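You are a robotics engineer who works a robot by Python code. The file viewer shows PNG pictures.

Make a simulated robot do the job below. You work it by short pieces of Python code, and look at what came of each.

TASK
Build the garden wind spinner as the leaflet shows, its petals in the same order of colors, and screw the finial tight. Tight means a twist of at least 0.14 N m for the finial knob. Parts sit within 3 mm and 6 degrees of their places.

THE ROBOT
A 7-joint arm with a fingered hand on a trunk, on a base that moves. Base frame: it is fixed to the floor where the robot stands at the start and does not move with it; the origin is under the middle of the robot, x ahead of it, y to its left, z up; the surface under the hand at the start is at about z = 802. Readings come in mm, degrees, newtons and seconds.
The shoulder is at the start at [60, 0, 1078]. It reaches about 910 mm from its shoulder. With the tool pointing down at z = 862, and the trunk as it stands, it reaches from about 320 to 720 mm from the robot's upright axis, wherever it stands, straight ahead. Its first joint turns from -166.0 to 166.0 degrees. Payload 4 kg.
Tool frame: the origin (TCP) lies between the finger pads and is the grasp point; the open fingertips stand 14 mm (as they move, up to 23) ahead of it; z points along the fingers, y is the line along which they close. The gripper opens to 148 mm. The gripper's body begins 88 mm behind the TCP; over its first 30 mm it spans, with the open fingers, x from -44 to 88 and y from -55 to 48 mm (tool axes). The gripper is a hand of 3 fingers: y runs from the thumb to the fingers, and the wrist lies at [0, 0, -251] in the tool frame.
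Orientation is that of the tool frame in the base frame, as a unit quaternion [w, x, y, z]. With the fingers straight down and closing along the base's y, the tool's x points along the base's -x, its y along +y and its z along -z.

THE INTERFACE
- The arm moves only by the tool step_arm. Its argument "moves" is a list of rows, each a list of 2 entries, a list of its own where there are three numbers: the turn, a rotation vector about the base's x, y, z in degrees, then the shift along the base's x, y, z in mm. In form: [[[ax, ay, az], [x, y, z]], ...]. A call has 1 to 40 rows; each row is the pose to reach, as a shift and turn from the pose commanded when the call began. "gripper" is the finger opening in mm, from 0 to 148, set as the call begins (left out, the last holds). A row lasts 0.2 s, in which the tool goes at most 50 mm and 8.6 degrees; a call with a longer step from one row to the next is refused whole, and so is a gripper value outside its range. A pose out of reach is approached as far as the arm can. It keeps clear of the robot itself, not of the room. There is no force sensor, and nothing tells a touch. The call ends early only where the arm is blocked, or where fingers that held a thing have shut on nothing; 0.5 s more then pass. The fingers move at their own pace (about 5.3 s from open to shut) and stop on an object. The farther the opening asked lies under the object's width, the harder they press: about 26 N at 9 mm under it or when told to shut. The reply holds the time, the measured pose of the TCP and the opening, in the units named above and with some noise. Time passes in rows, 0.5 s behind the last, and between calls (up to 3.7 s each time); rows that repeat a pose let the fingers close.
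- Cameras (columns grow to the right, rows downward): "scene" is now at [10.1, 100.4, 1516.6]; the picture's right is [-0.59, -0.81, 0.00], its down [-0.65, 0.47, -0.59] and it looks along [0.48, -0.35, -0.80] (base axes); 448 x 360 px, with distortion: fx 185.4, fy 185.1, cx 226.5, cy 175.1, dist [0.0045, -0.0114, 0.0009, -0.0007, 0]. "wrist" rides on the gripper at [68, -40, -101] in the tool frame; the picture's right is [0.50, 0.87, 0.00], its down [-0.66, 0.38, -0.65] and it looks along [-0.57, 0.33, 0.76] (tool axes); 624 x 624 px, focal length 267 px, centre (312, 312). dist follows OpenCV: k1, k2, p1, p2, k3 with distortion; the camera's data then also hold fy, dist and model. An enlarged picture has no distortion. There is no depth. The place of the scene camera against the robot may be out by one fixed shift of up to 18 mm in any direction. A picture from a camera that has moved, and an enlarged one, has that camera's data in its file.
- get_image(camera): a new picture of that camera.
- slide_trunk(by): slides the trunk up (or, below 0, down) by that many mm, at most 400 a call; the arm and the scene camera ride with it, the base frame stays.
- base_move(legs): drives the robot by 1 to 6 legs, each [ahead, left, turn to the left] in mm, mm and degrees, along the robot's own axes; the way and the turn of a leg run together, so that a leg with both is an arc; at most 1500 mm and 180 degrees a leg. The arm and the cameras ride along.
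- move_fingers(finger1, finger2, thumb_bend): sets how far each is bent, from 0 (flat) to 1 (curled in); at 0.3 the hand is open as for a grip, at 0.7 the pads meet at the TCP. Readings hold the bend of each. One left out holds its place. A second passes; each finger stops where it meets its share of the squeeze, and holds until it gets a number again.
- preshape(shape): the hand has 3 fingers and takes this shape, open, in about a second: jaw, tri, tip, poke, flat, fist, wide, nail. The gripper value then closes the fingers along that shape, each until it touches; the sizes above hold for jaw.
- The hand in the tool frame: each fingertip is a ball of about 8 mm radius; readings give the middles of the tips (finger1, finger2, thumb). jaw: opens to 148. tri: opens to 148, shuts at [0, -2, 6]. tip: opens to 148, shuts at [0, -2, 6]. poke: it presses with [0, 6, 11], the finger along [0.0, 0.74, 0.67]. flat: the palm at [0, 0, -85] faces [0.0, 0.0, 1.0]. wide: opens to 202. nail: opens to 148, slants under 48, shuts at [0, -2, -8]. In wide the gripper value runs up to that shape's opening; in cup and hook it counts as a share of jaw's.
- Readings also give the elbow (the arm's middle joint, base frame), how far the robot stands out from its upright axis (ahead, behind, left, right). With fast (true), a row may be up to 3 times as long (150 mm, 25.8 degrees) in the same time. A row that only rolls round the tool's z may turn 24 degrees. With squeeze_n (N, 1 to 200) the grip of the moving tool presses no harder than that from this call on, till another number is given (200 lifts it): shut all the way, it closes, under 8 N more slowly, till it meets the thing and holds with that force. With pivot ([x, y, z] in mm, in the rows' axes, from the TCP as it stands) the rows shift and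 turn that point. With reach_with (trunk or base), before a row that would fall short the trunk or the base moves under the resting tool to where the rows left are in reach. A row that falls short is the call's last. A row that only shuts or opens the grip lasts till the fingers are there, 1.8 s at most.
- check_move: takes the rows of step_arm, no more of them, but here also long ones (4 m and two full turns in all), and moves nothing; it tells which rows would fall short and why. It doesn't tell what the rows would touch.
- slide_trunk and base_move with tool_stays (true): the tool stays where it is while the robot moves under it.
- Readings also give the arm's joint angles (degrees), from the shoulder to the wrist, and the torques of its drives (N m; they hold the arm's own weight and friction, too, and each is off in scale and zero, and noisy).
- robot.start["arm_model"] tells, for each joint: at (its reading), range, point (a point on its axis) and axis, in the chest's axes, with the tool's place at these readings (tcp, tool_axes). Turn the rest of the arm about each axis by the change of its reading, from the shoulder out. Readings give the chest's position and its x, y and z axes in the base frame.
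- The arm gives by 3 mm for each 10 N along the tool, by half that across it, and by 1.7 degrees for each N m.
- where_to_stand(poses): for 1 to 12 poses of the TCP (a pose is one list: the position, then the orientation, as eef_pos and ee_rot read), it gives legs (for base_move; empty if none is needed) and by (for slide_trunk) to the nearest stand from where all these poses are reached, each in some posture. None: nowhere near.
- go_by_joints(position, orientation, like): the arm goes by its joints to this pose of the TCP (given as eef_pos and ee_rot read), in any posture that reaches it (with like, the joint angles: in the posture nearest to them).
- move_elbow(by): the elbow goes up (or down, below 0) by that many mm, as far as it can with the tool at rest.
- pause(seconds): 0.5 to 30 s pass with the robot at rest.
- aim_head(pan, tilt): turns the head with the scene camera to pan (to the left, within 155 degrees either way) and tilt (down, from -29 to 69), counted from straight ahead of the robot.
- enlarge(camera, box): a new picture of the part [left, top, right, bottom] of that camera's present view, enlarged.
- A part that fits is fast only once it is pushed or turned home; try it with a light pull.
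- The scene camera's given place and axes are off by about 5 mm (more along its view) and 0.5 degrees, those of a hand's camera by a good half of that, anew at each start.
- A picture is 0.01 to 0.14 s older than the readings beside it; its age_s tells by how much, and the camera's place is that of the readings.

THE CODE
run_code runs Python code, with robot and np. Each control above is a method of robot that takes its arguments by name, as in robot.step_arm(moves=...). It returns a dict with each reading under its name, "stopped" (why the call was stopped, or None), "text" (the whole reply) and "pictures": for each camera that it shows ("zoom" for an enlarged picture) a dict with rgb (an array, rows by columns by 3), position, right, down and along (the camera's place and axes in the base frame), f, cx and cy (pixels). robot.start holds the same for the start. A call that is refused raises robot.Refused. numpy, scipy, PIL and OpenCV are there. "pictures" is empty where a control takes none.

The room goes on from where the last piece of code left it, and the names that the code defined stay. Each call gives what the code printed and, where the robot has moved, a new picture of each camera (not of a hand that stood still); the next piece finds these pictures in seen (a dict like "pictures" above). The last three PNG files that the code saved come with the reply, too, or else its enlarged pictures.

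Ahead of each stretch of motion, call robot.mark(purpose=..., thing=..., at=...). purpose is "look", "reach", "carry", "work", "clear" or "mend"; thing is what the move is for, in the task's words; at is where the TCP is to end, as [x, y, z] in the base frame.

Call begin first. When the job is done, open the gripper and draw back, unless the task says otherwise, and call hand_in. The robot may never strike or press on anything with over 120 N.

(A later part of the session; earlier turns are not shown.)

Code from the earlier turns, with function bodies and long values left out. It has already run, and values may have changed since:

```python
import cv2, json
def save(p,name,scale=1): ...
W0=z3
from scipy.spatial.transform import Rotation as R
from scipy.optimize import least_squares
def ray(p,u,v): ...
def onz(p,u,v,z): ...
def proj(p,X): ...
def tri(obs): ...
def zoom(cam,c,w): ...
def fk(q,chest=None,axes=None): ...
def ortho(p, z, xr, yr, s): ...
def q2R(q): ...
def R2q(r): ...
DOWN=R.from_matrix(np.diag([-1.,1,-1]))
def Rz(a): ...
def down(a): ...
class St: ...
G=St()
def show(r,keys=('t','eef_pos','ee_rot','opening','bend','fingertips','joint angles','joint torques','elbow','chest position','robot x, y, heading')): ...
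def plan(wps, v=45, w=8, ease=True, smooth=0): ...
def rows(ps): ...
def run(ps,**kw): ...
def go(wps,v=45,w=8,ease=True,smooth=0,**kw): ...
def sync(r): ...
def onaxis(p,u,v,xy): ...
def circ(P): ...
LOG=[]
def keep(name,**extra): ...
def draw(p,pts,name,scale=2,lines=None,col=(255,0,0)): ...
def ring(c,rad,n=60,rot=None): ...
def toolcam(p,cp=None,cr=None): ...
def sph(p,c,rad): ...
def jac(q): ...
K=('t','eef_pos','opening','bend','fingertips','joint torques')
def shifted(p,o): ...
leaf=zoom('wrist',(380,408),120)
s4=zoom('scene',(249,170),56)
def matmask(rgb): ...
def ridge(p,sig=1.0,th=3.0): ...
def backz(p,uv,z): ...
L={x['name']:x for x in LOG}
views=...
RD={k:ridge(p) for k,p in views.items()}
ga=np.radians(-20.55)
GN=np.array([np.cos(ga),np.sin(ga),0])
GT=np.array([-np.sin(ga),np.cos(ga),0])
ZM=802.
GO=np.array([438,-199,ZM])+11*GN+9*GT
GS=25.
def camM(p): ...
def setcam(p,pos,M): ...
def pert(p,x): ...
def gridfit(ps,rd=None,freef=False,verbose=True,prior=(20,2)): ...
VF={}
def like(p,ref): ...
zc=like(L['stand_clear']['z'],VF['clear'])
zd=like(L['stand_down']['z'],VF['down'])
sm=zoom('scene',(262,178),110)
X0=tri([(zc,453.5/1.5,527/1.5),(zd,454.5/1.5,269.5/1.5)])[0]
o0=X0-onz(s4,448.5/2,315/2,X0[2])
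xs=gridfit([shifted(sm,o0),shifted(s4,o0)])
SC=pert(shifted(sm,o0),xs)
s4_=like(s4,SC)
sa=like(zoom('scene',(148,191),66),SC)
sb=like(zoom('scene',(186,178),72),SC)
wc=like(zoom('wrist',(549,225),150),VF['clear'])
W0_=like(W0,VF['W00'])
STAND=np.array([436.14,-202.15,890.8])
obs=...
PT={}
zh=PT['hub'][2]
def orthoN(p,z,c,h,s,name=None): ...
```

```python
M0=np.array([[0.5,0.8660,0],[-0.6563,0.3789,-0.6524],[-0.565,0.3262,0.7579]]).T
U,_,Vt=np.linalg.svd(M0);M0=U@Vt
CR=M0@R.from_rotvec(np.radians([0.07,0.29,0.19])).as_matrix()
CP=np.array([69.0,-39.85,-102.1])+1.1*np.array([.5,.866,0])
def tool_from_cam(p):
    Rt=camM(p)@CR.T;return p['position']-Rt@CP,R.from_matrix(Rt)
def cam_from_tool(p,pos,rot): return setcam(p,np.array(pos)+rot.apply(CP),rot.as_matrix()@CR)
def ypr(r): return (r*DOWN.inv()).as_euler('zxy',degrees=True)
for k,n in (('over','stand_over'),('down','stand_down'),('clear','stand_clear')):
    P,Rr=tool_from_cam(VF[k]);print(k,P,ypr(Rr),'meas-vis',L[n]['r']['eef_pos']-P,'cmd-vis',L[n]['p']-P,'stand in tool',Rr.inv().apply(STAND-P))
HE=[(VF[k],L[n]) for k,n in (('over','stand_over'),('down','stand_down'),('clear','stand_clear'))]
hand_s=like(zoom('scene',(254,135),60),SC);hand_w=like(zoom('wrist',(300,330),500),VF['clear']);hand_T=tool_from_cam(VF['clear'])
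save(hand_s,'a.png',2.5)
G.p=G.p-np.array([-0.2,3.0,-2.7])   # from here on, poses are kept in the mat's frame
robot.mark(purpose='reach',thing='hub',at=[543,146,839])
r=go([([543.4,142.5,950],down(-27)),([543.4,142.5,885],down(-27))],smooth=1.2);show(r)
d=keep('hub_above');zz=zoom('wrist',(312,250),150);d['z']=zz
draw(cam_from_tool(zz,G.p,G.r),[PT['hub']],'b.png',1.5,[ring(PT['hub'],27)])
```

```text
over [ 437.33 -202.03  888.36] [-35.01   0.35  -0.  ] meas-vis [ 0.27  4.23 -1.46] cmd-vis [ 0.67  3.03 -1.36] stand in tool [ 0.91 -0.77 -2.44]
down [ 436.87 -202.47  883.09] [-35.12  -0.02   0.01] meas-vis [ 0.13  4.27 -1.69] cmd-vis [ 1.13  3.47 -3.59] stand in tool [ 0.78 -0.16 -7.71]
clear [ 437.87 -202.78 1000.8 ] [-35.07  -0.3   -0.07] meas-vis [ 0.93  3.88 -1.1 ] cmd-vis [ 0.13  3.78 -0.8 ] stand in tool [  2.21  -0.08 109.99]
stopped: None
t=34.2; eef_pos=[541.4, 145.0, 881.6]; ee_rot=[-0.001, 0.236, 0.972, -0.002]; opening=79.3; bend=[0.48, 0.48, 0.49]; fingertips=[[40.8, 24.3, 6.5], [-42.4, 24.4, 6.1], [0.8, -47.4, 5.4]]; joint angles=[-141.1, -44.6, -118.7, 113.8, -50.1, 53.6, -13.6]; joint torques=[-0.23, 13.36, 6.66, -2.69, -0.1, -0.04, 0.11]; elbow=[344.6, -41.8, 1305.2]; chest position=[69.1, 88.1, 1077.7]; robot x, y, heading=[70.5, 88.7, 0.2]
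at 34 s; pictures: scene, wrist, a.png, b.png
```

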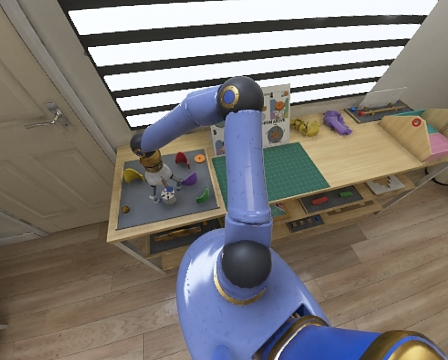

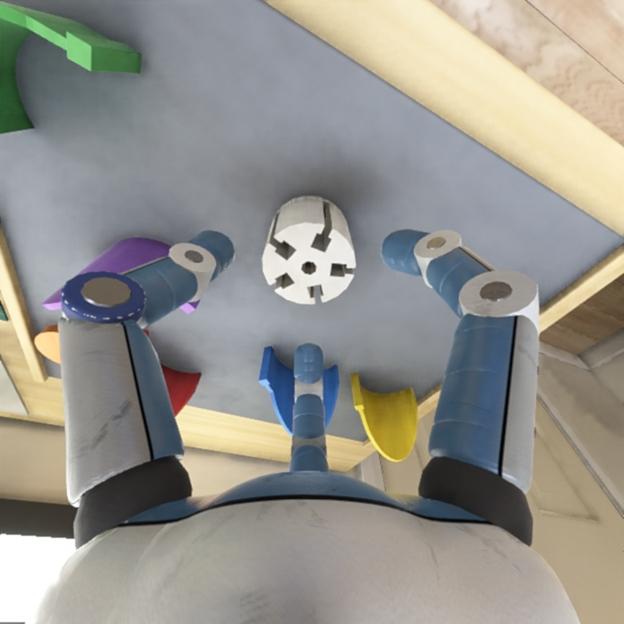

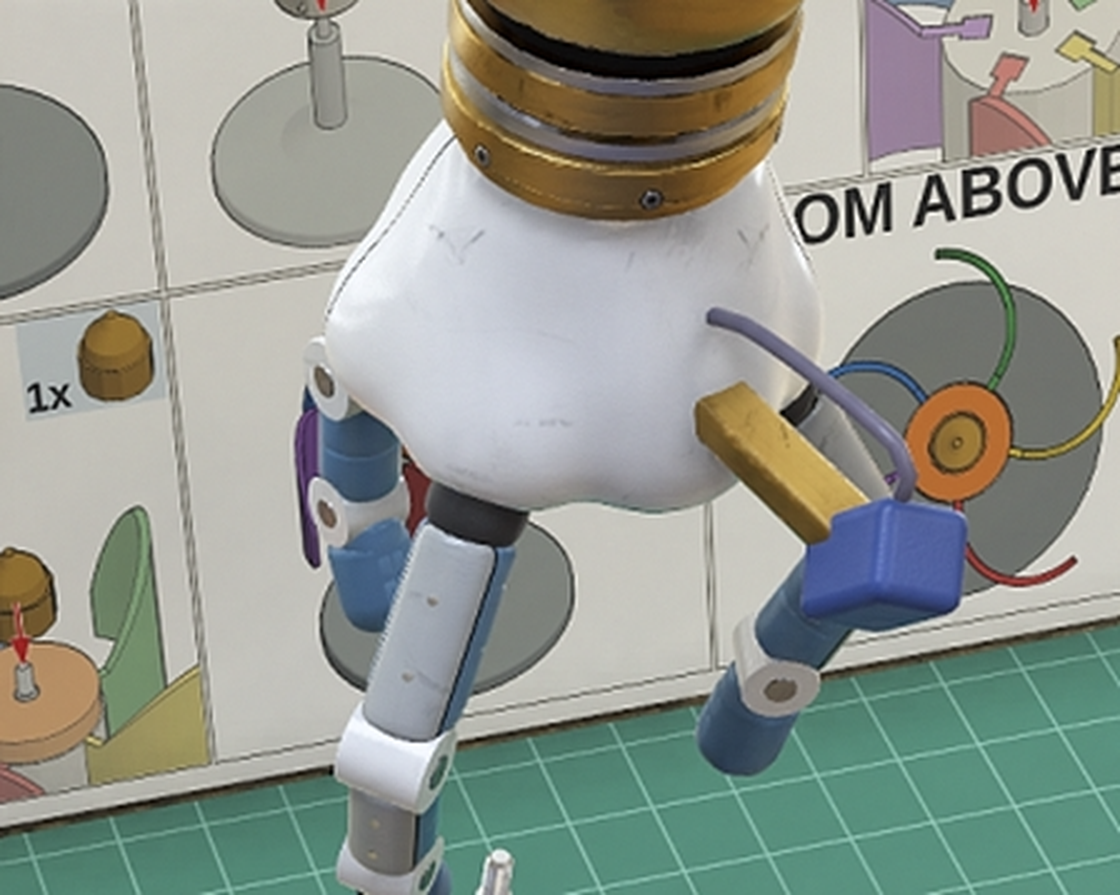

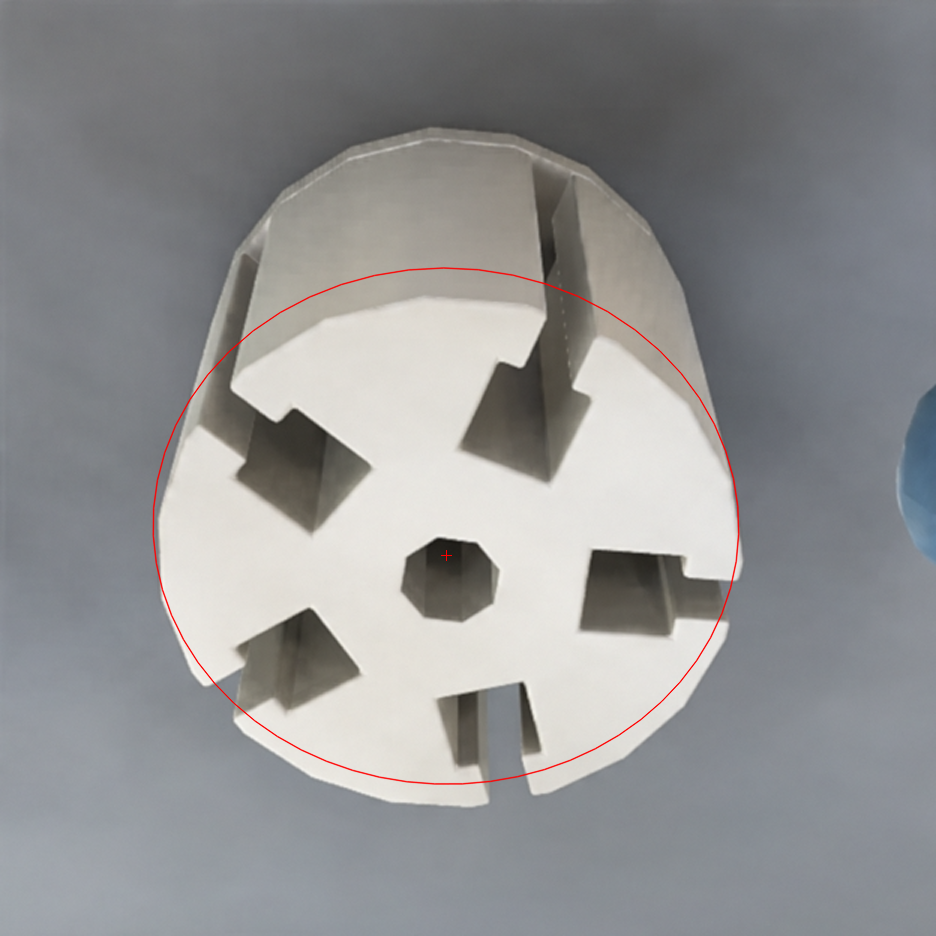

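```python
OFF=np.array([0.4,4.1,-1.4])
def meas_pose(d):
    # mean of the TCP reading and the pose that the camera's data imply, in the mat's frame
    rr=d['r'];w=d['w'];R1=q2R(rr['ee_rot']);R2=R.from_matrix(camM(w)@M0.T)
    Rm=R.concatenate([R1,R2]).mean();p2=w['position']-R2.apply([67.7,-39.4,-102.7])
    return (np.array(rr['eef_pos'])+p2)/2-OFF,Rm
d=LOG[-1];mp,mr=meas_pose(d);print(mp,ypr(mr))
hz=cam_from_tool(d['z'],mp,mr)
d['g']=zoom('wrist',(75,75),150);d['y']=zoom('wrist',(385,415),104);d['b']=zoom('wrist',(300,390),104)
slots={159:[(460,448),(550,484),(591,393),(499,360)],87:[(593,550),(579,631),(672,637),(685,557)],15:[(525,681),(438,698),(457,768),(542,752)],303:[(361,673),(311,607),(236,649),(287,713)],231:[(313,534),(374,468),(293,406),(236,474)]}
c=onz(hz,450.5/1.5,580/1.5,851.6);print(c)
for a,cs in slots.items():
    print(a,[Rz(-a).apply(onz(hz,u/1.5,v/1.5,851.6)-c)[:2] for u,v in cs])
print([Rz(-159).apply(onz(hz,u/1.5,v/1.5,851.6)-c)[:2] for u,v in [(523,367),(572,387),(545,312),(600,336),(425,297),(325,320)]])
print([np.linalg.norm(onz(hz,u/1.5,v/1.5,851.6)-c).round(2) for u,v in [(440,537),(478,543),(499,571),(494,605),(463,622),(425,616),(402,590),(407,556)]])
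print('bottom',onaxis(hz,435/1.5,127/1.5,onz(hz,425/1.5,297/1.5,851.6)),onaxis(hz,436/1.5,139/1.5,onz(hz,425/1.5,297/1.5,851.6)))
save(d['g'],'a.png',1.5);save(d['y'],'b.png',1.5);save(hand_w,'c.png',2)
```

```text
[542.61 141.37 882.6 ] [-27.21  -0.15   0.08]
[543.76 141.68 851.6 ]
159 [array([12.49,  4.52]), array([12.52, -4.16]), array([21.64, -3.64]), array([21.17,  4.75])]
87 [array([12.6 ,  4.43]), array([12.59, -4.32]), array([21.45, -4.11]), array([21.07,  4.54])]
15 [array([12.51,  4.59]), array([12.67, -4.07]), array([21.45, -4.11]), array([21.3 ,  4.63])]
303 [array([12.68,  4.55]), array([12.71, -4.06]), array([21.46, -3.77]), array([21.48,  4.87])]
231 [array([12.44,  4.67]), array([12.51, -4.03]), array([21.4, -3.9]), array([21.2 ,  4.49])]
[array([21.42,  2.64]), array([21.47, -1.92]), array([26.46,  3.  ]), array([26.45, -2.07]), array([23.65, 12.53]), array([18.54, 19.32])]
[np.float64(4.58), np.float64(4.61), np.float64(4.56), np.float64(4.86), np.float64(4.7), np.float64(4.58), np.float64(4.62), np.float64(4.69)]
bottom [517.19 138.78 807.93] [517.19 138.92 811.67]
at 34 s; pictures: a.png, b.png, c.png
```

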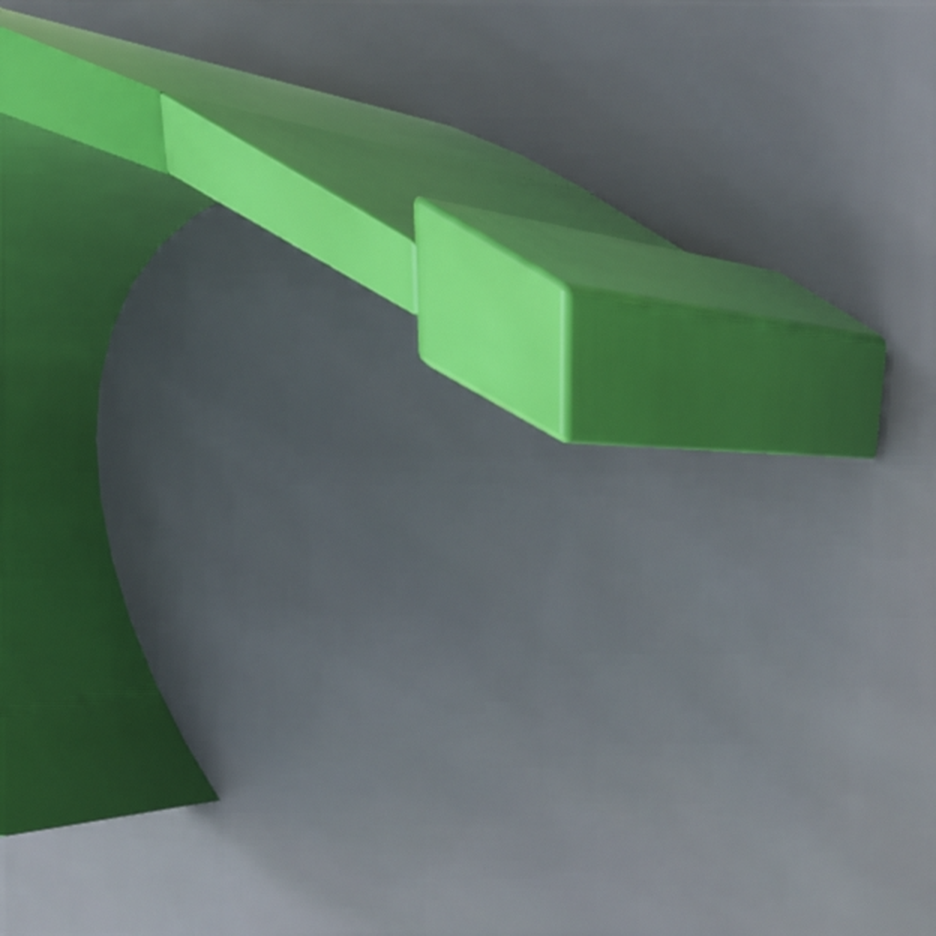

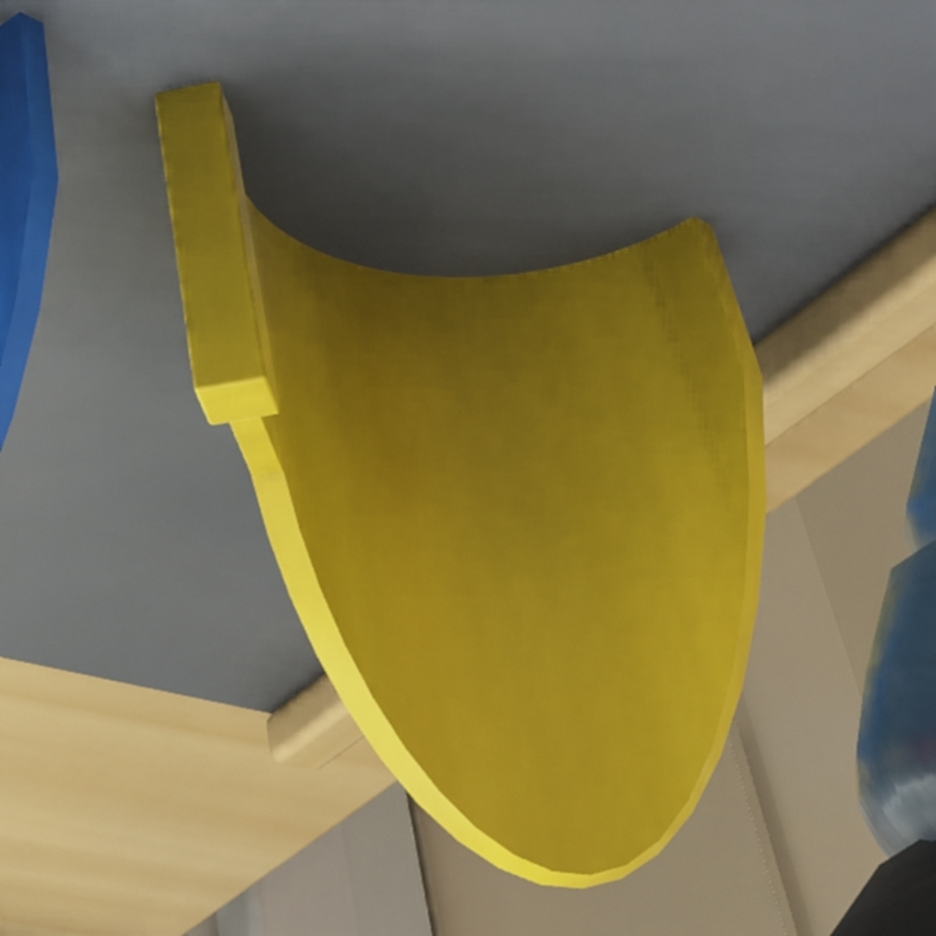

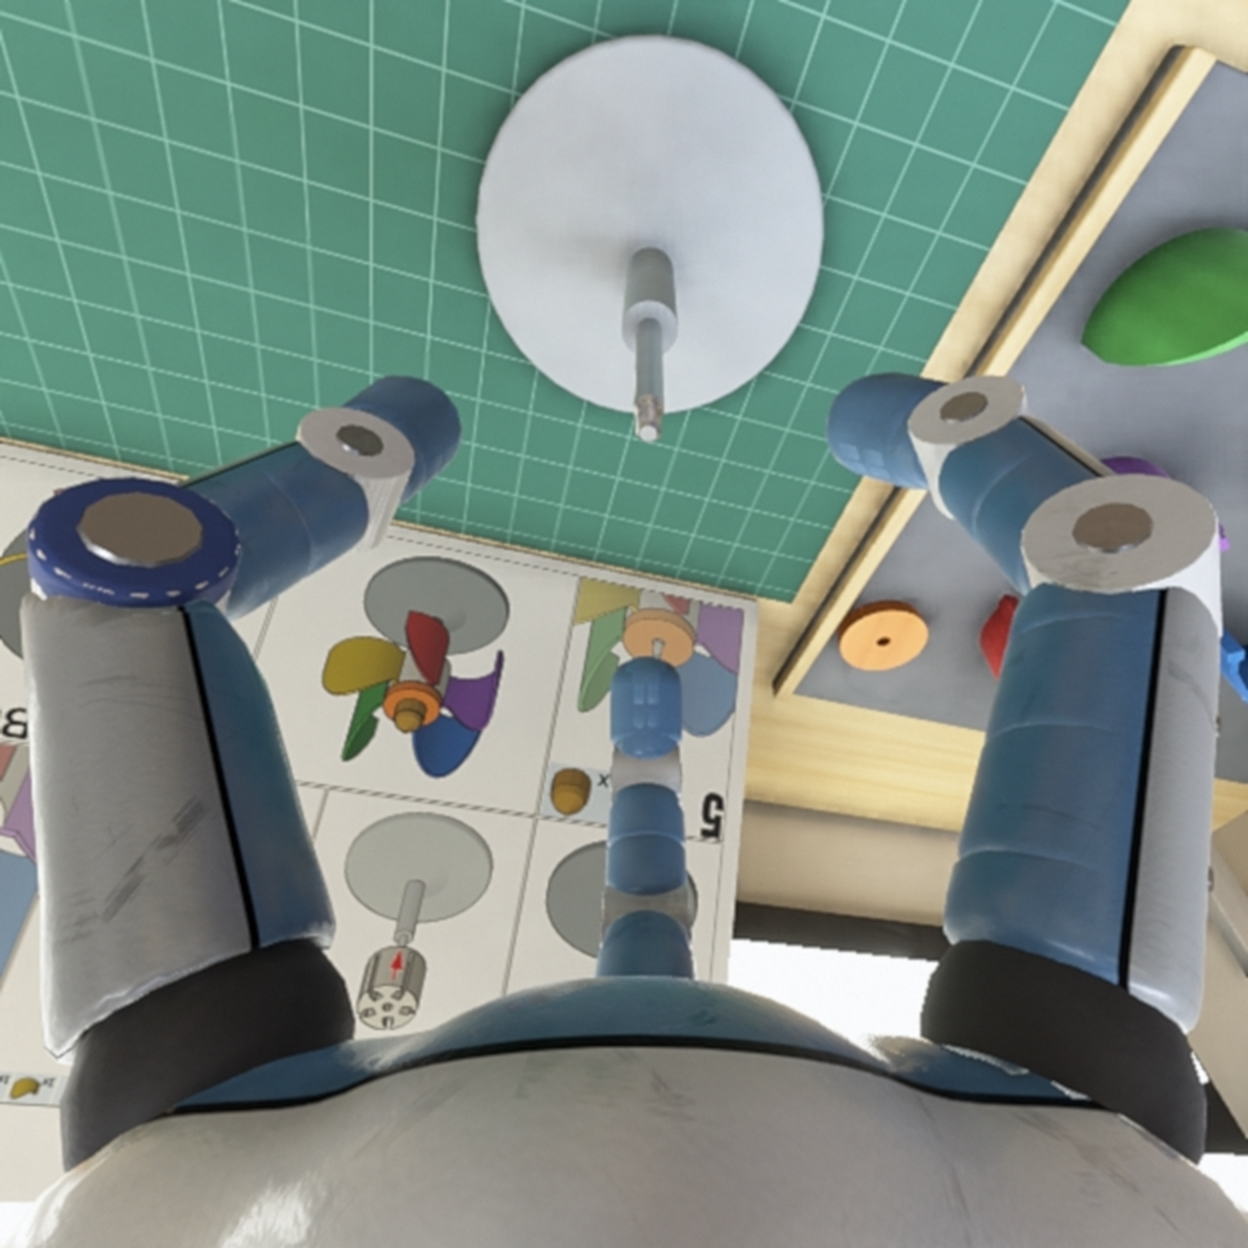

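```python
G.p=np.array([542.6,142.1,883.0])
robot.mark(purpose='reach',thing='hub',at=[544,146,839])
r=go([([543.5,142.5,840],down(-27))],v=20,gripper=68);show(r,K)
d=keep('hub_around');d['z']=zoom('wrist',(312,305),170)
r=run([(G.p,G.r)]*5,gripper=0,squeeze_n=15);show(r,K)
d=keep('hub_grip');d['z']=zoom('wrist',(312,305),170)
draw(cam_from_tool(LOG[-2]['z'],G.p,G.r),[PT['hub']],'a.png',1.5,[ring(PT['hub'],27)])
draw(cam_from_tool(d['z'],G.p,G.r),[PT['hub']],'b.png',1.5,[ring(PT['hub'],27)])
```

```text
stopped: None
t=35.5; eef_pos=[543.3, 146.9, 837.7]; opening=66.7; bend=[0.52, 0.52, 0.52]; fingertips=[[34.9, 20.7, 6.0], [-36.3, 20.9, 5.4], [0.0, -41.5, 6.1]]; joint torques=[-0.52, 15.37, 7.22, -2.09, -0.08, -0.13, 0.1]
stopped: None
t=37.6; eef_pos=[543.4, 146.7, 837.5]; opening=47.8; bend=[0.57, 0.58, 0.57]; fingertips=[[27.8, 17.2, 5.8], [-27.0, 16.6, 4.7], [-0.3, -31.1, 5.5]]; joint torques=[-0.66, 15.06, 7.74, -2.27, -0.04, 0.03, 0.06]
at 38 s; pictures: scene, wrist, a.png, b.png
```

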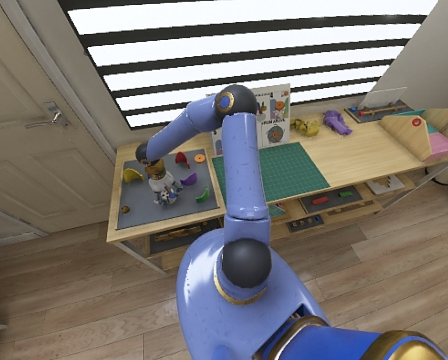

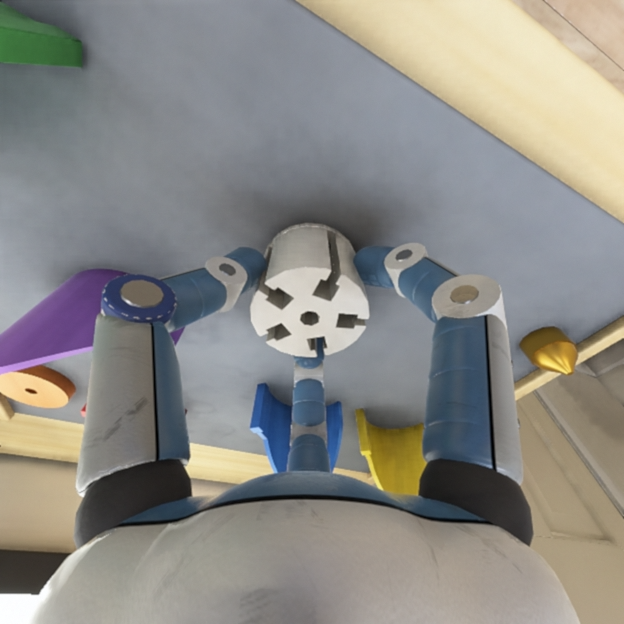

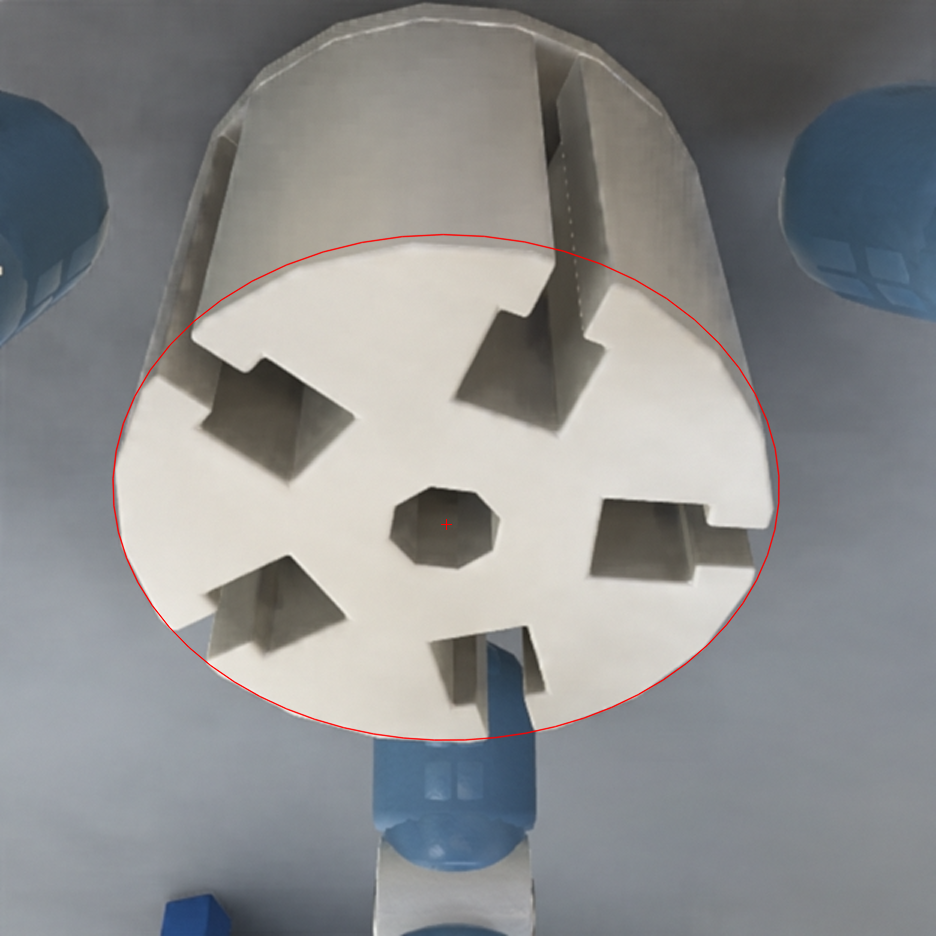

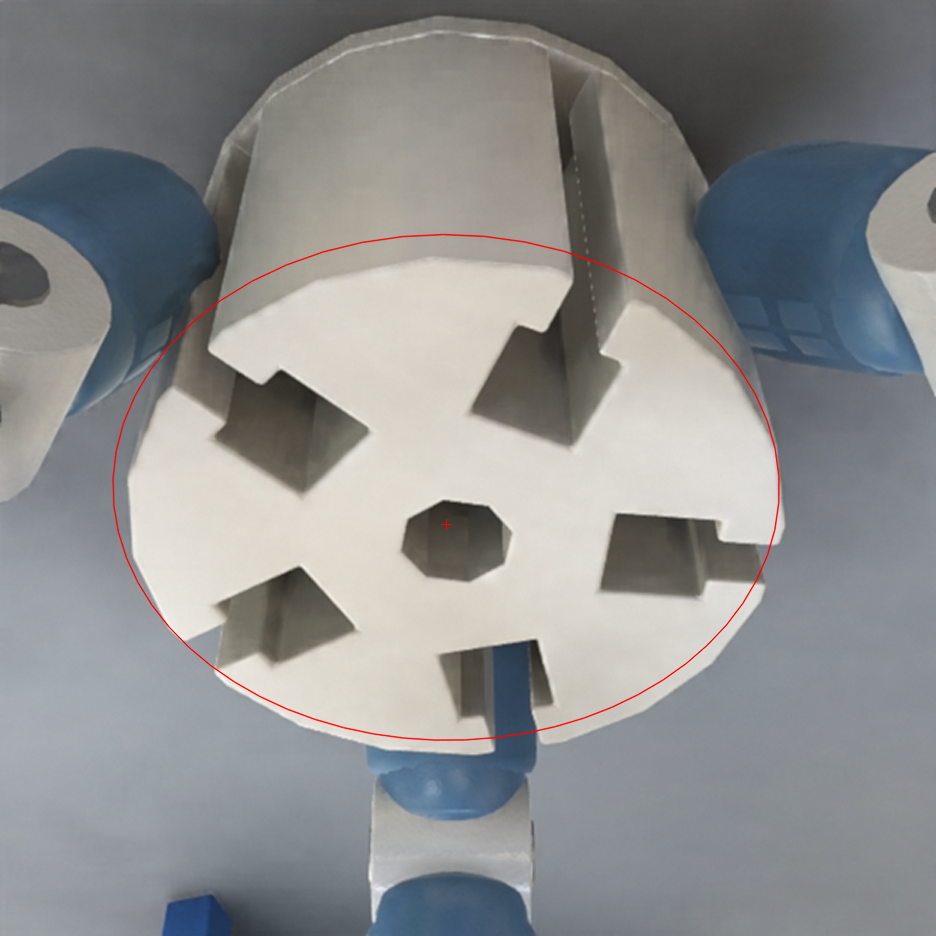

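```python
d=LOG[-1];d['fin']=zoom('wrist',(550,350),104)
robot.mark(purpose='carry',thing='hub',at=[436,-198,922])
r=go([([543.5,142.5,945],down(-27)),([446,-165,1012],down(-40)),([435.2,-202.4,1006],down(-40)),([435.2,-202.4,997],down(-40))],v=42,smooth=.8);show(r)
def snap(name,boxes):
    d=keep(name);d['zs']=[zoom('wrist',c,w) for c,w in boxes]
    mp,mr=meas_pose(d);w=cam_from_tool(d['w'],mp,mr)
    d['cam']=pert(w,gridfit(w,prior=(3,.5)));d['T']=tool_from_cam(d['cam']);d['zs']=[like(z,d['cam']) for z in d['zs']]
    print('tool',d['T'][0],ypr(d['T'][1]),'cmd',G.p,ypr(G.r));HE.append((d['cam'],d));return d
d=snap('hub_hover',[((312,305),176)])
def scene_fit(extra=()):
    sm=zoom('scene',(262,178),110)
    p0=setcam(sm,sm['position']+SCd[0],SCd[1]@camM(sm));return pert(p0,gridfit([p0]+[like(e,p0) for e in extra],prior=(2,.3)))
SCd=(SC['position']-sm['position'],camM(SC)@camM(sm).T)
s5=zoom('scene',(251,160),50);s5=like(s5,scene_fit());d['s']=s5
save(d['zs'][0],'a.png',1.5);draw(s5,[STAND,STAND+[0,0,67.4]],'b.png',2)
```

```text
stopped: None
t=40.7; eef_pos=[436.3, -197.3, 993.9]; ee_rot=[0.001, 0.34, 0.94, 0.002]; opening=48.3; bend=[0.56, 0.58, 0.57]; fingertips=[[29.4, 17.2, 5.7], [-26.0, 16.2, 5.4], [-0.3, -31.1, 5.5]]; joint angles=[-79.2, -43.3, -97.9, 107.1, -45.4, 72.2, -54.5]; joint torques=[-0.73, 12.77, 8.4, -3.22, -0.14, -0.09, 0.09]; elbow=[119.5, -149.6, 1320.2]; chest position=[69.3, 88.4, 1077.6]; robot x, y, heading=[70.6, 88.7, 0.2]
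grid n 5283 med px 0.063 [-0.54  0.79  0.47  0.01 -0.05 -0.03]
tool [ 435.13 -201.11  996.24] [-39.77   0.13  -0.26] cmd [ 435.2 -202.4  997. ] [-40.   0.   0.]
grid n 4348 med px 0.045 [ 0.5  -0.57  1.46  0.06  0.06  0.  ]
at 41 s; pictures: scene, wrist, a.png, b.png
```

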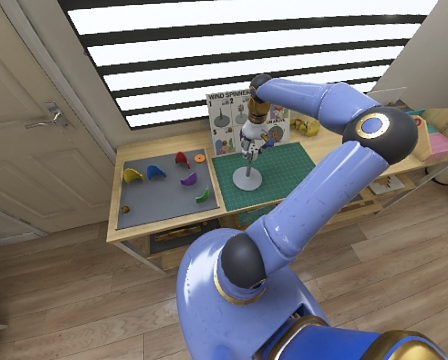

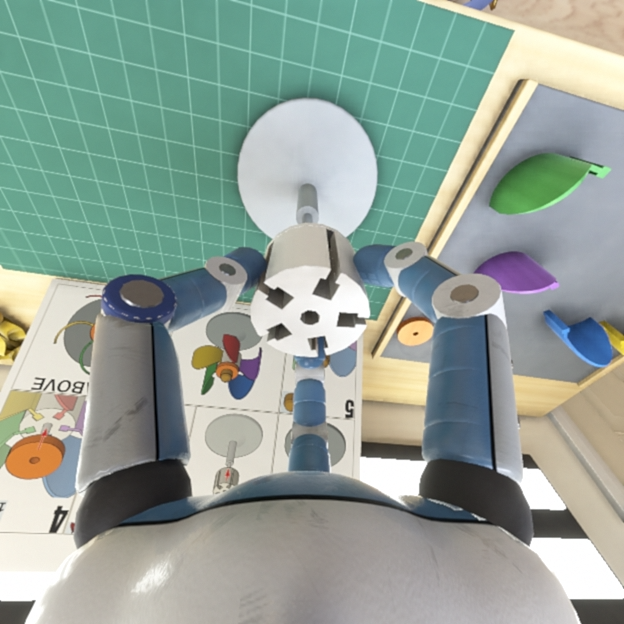

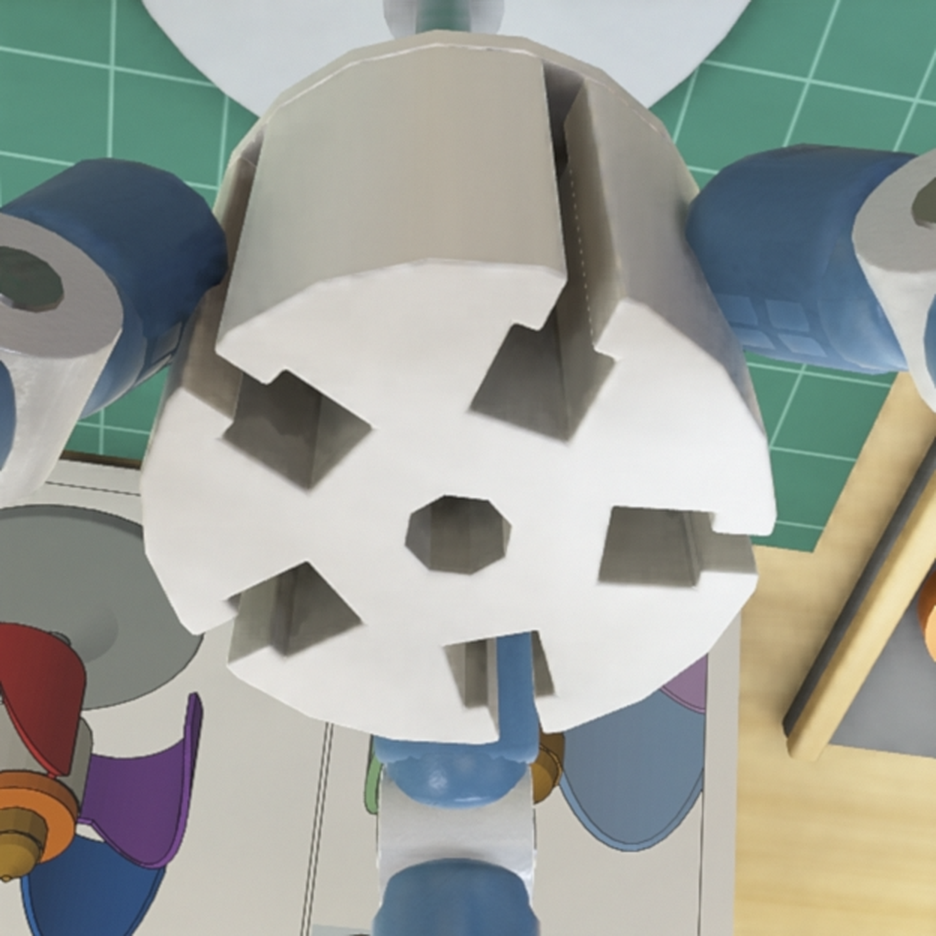

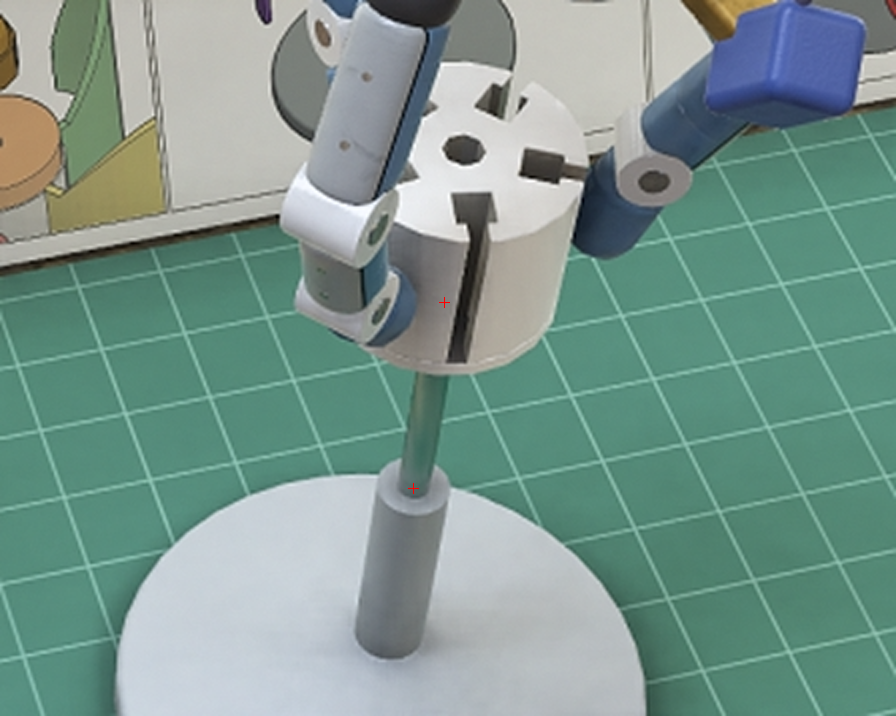

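```python
def segs2pts(segs,step=0.8,trim=0.7):
    P=[];D=[]
    for a,b in segs:
        a=np.array(a,float);b=np.array(b,float);l=np.linalg.norm(b-a);dv=(b-a)/l
        for s in np.linspace(trim,l-trim,max(2,int((l-2*trim)/step)+1)): P.append(a+s*dv);D.append(dv)
    return np.array(P),np.array(D)
def find_edges(p,X,Dv,W,pol=0,th=2.0):
    if '_g' not in p: p['_g']=cv2.GaussianBlur(p['rgb'].astype(np.float32),(0,0),0.7)
    uv=proj(p,X);t=proj(p,X+0.1*Dv)-uv;t/=np.linalg.norm(t,axis=1)[:,None];n=np.c_[-t[:,1],t[:,0]]
    ss=np.arange(-W-1,W+1.01,.25);prof=0
    for k in (-1.5,0,1.5):
        Q=(uv[:,None]+ss[None,:,None]*n[:,None]+k*t[:,None]-.5).astype(np.float32)
        prof=prof+cv2.remap(p['_g'],Q[...,0],Q[...,1],cv2.INTER_CUBIC,borderMode=cv2.BORDER_REPLICATE)/3
    gr=prof[:,4:]-prof[:,:-4];s2=ss[2:-2]
    g=np.linalg.norm(gr,axis=2) if np.all(pol==0) else np.maximum(gr.sum(2)/1.73*np.reshape(pol,(-1,1)),0)
    i=np.argmax((g*np.exp(-.5*(s2/W/1.0)**2))[:,1:-1],1)+1;ar=np.arange(len(i))
    for _ in range(3):
        i=np.clip(i+np.where(g[ar,i+1]>g[ar,i],1,np.where(g[ar,i-1]>g[ar,i],-1,0)),1,g.shape[1]-2)
    a,b,c=g[ar,i-1],g[ar,i],g[ar,i+1]
    s=s2[i]+.25*np.clip(.5*(a-c)/np.minimum(a-2*b+c,-1e-6),-1,1)
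    H,Wd=p['rgb'].shape[:2]
    ok=(b>th)&(b>=a)&(b>=c)&(uv[:,0]>3)&(uv[:,1]>3)&(uv[:,0]<Wd-3)&(uv[:,1]<H-3)
    return uv+s[:,None]*n,n,ok
def edgefit(items,pos,rot,free=(1,1,1,1,1,1),Ws=(8,4,2,1.5),verbose=True):
    # items: (picture, points, directions, polarity)
    pos=np.array(pos,float);fr=np.array(free,bool)
    for W in Ws:
        ob=[(p,P)+find_edges(p,rot.apply(P)+pos,rot.apply(D),W,pol) for p,P,D,pol in items]
        def ap(y):
            x=np.zeros(6);x[fr]=y;return pos+x[:3],R.from_rotvec(np.radians(x[3:]))*rot
        def res(y):
            a,b=ap(y);return np.concatenate([((proj(p,b.apply(P)+a)-e)*n).sum(1)[ok] for p,P,e,n,ok in ob])
        s=least_squares(res,np.zeros(fr.sum()),loss='cauchy',f_scale=max(W/5,.4));pos,rot=ap(s.x)
    if verbose: print('edges',len(s.fun),'/',sum(len(i[1]) for i in items),'med',np.median(np.abs(s.fun)).round(2),'pos',pos,'yaw,tx,ty',rot.as_euler('zxy',degrees=True))
    return pos,rot
def hubsegs(r0=12.65,r1=21.35,h=4.35,g=2.3,ks=range(5),bore=False):
    S=[]
    for k in ks:
        Q=Rz(72*k).apply([[26.3,-g,0],[r1,-g,0],[r1,-h,0],[r0,-h,0],[r0,h,0],[r1,h,0],[r1,g,0],[26.3,g,0]])
        S+=[(Q[i],Q[i+1]) for i in range(7)]
    return S
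def hubrim(z=0,rad=26.7):
    S=[]
    for k in range(5):
        Q=[Rz(72*k+a).apply([rad,0,z]) for a in (8,27,45,64)];S+=[(Q[i],Q[i+1]) for i in range(3)]
    return S
def wl(segs,pos,rot): return [rot.apply(np.array(s))+pos for s in segs]
HP,HD=segs2pts(hubsegs())
# reference: the hub standing on the tray
for nm in ('hub_above','hub_around'):
    e=[x for x in LOG if x['name']==nm][0];edgefit([(cam_from_tool(e['z'],*meas_pose(e)),HP,HD,-1)],PT['hub'],Rz(15.5),Ws=(14,8,4,2,1.5))
z=d['zs'][0]
c0=onz(z,458/1.5,534/1.5,1008.5)
hp,hr=edgefit([(z,HP,HD,-1)],c0,Rz(2.5),Ws=(14,8,4,2,1.5))
print('bottom',hp+hr.apply([0,0,-44]),'stand',STAND)
draw(z,[STAND],'a.png',2,wl(hubsegs()+hubrim()+hubrim(-44),hp,hr)+[ring(STAND,9)])
draw(s5,[STAND],'b.png',3,wl(hubsegs()+hubrim()+hubrim(-44),hp,hr)+[ring(STAND,9)])
```

```text
edges 220 / 220 med 0.42 pos [543.9  141.65 851.54] yaw,tx,ty [15.79 -0.45  0.07]
edges 218 / 220 med 0.38 pos [543.69 141.84 851.02] yaw,tx,ty [16.06  0.16 -0.07]
edges 218 / 220 med 0.47 pos [ 436.27 -200.51 1008.39] yaw,tx,ty [ 3.53  0.11 -0.96]
bottom [ 437.01 -200.42  964.4 ] stand [ 436.14 -202.15  890.8 ]
at 41 s; pictures: a.png, b.png
```

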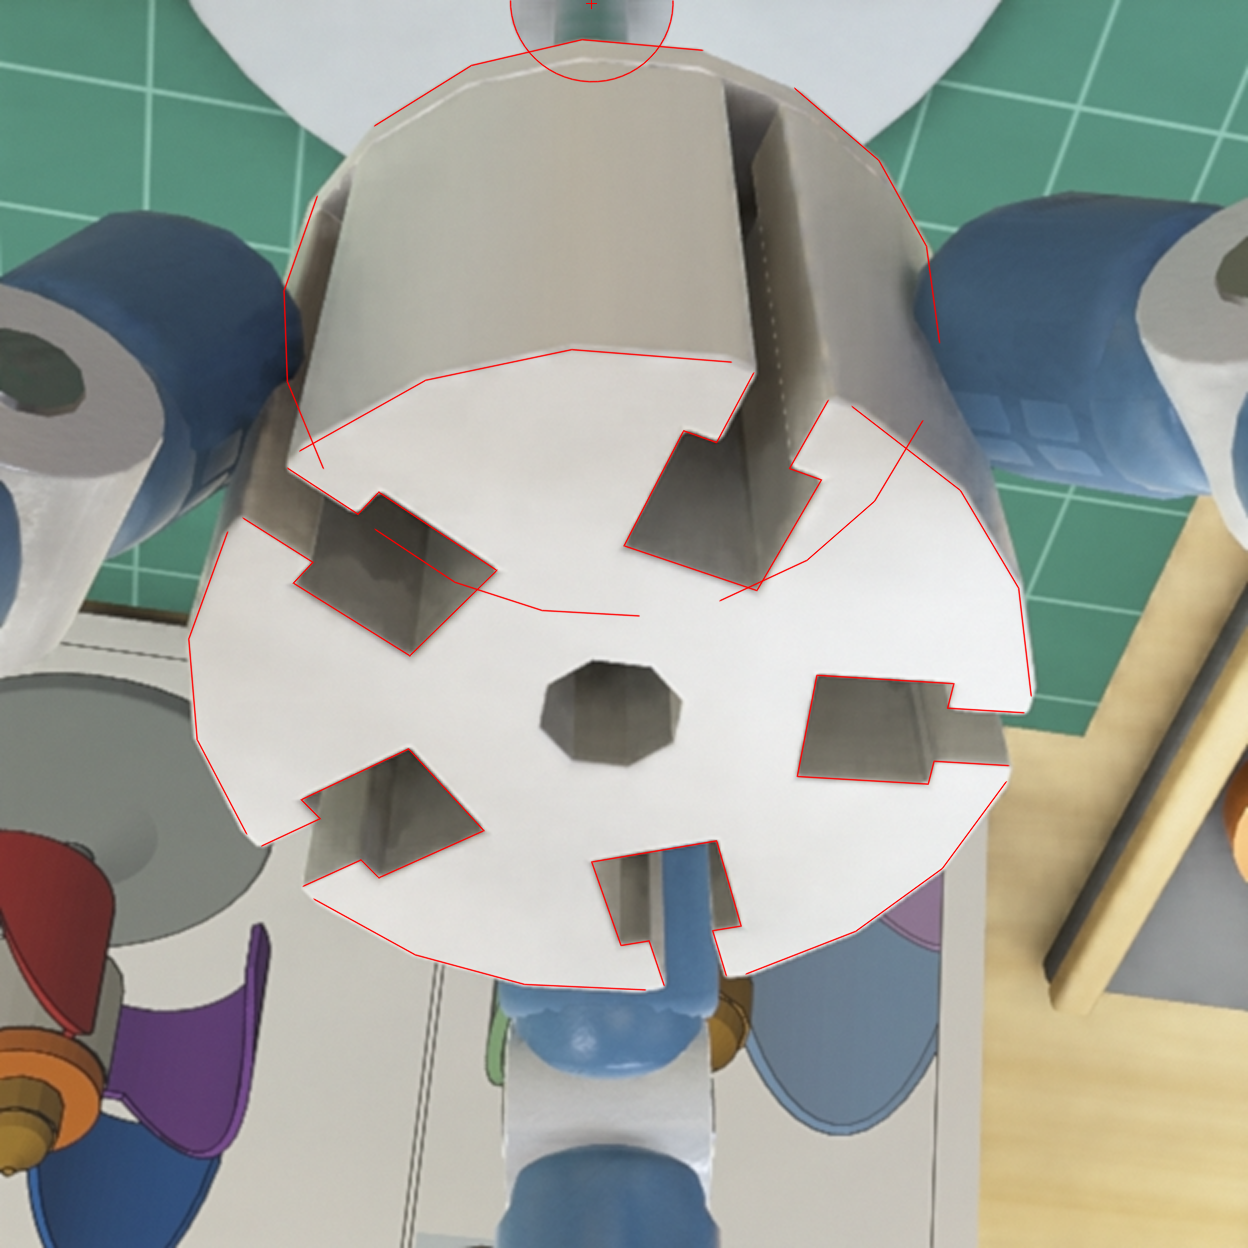

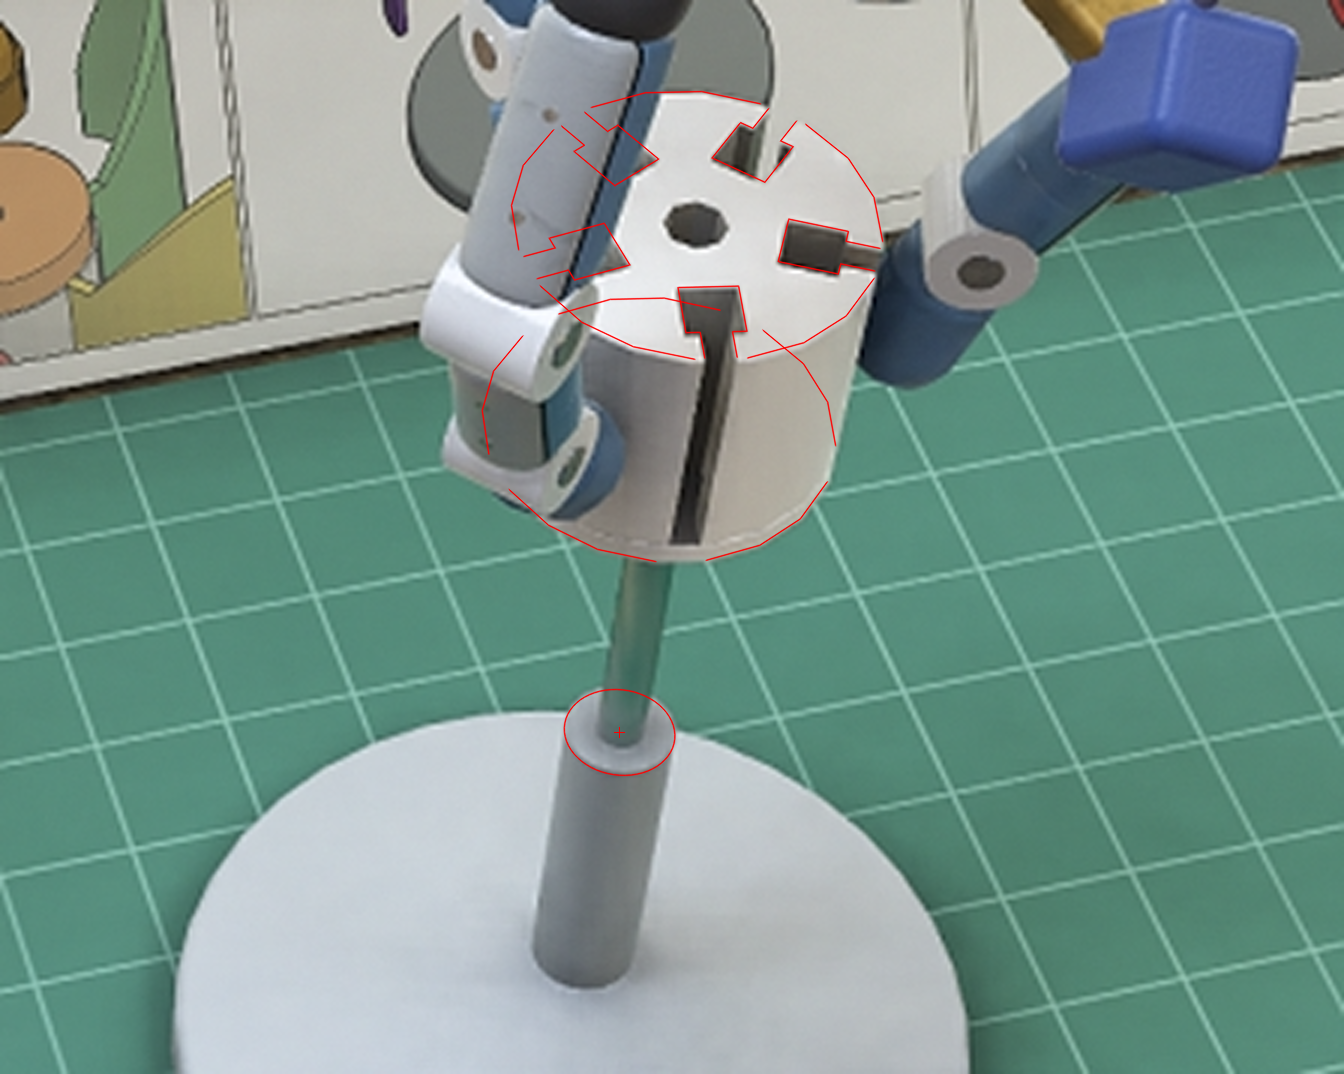

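```python
def moveobj(cur_p,dR,new_p):
    # tool pose that takes the object point cur_p to new_p and turns the object by dR
    return np.array(new_p)+dR.apply(G.p-np.array(cur_p)),dR*G.r
bot=hp+hr.apply([0,0,-44]);dR=R.from_euler('y',0.9,degrees=True)
a=moveobj(bot,dR,[STAND[0],STAND[1],961]);b=moveobj(bot,dR,[STAND[0],STAND[1],938])
r=go([a,b],v=4,ease=False);show(r,K)
d=snap('hub_in1',[((312,305),176)])
hp,hr=edgefit([(d['zs'][0],HP,HD,-1)],[STAND[0],STAND[1],d['T'][0][2]+12.1],dR*hr,Ws=(14,8,4,2,1.5));print(hp+hr.apply([0,0,-44]))
```

```text
stopped: None
t=42.4; eef_pos=[434.8, -198.8, 969.9]; opening=48.3; bend=[0.56, 0.58, 0.57]; fingertips=[[29.4, 17.2, 5.7], [-26.0, 16.2, 5.4], [-0.3, -31.1, 5.5]]; joint torques=[-0.36, 12.95, 8.07, -3.51, -0.41, -0.26, 0.07]
grid n 5338 med px 0.055 [ 0.83  0.47  0.4  -0.04 -0.01  0.05]
tool [ 434.9  -203.12  971.53] [-40.08  -0.08   0.92] cmd [ 434.84 -204.13  970.63] [-40.   -0.    0.9]
edges 218 / 220 med 0.43 pos [ 436.5  -202.45  983.43] yaw,tx,ty [3.31 0.07 0.24]
[ 436.31 -202.39  939.44]
at 42 s; pictures: scene, wrist, 118_zoom.png
```

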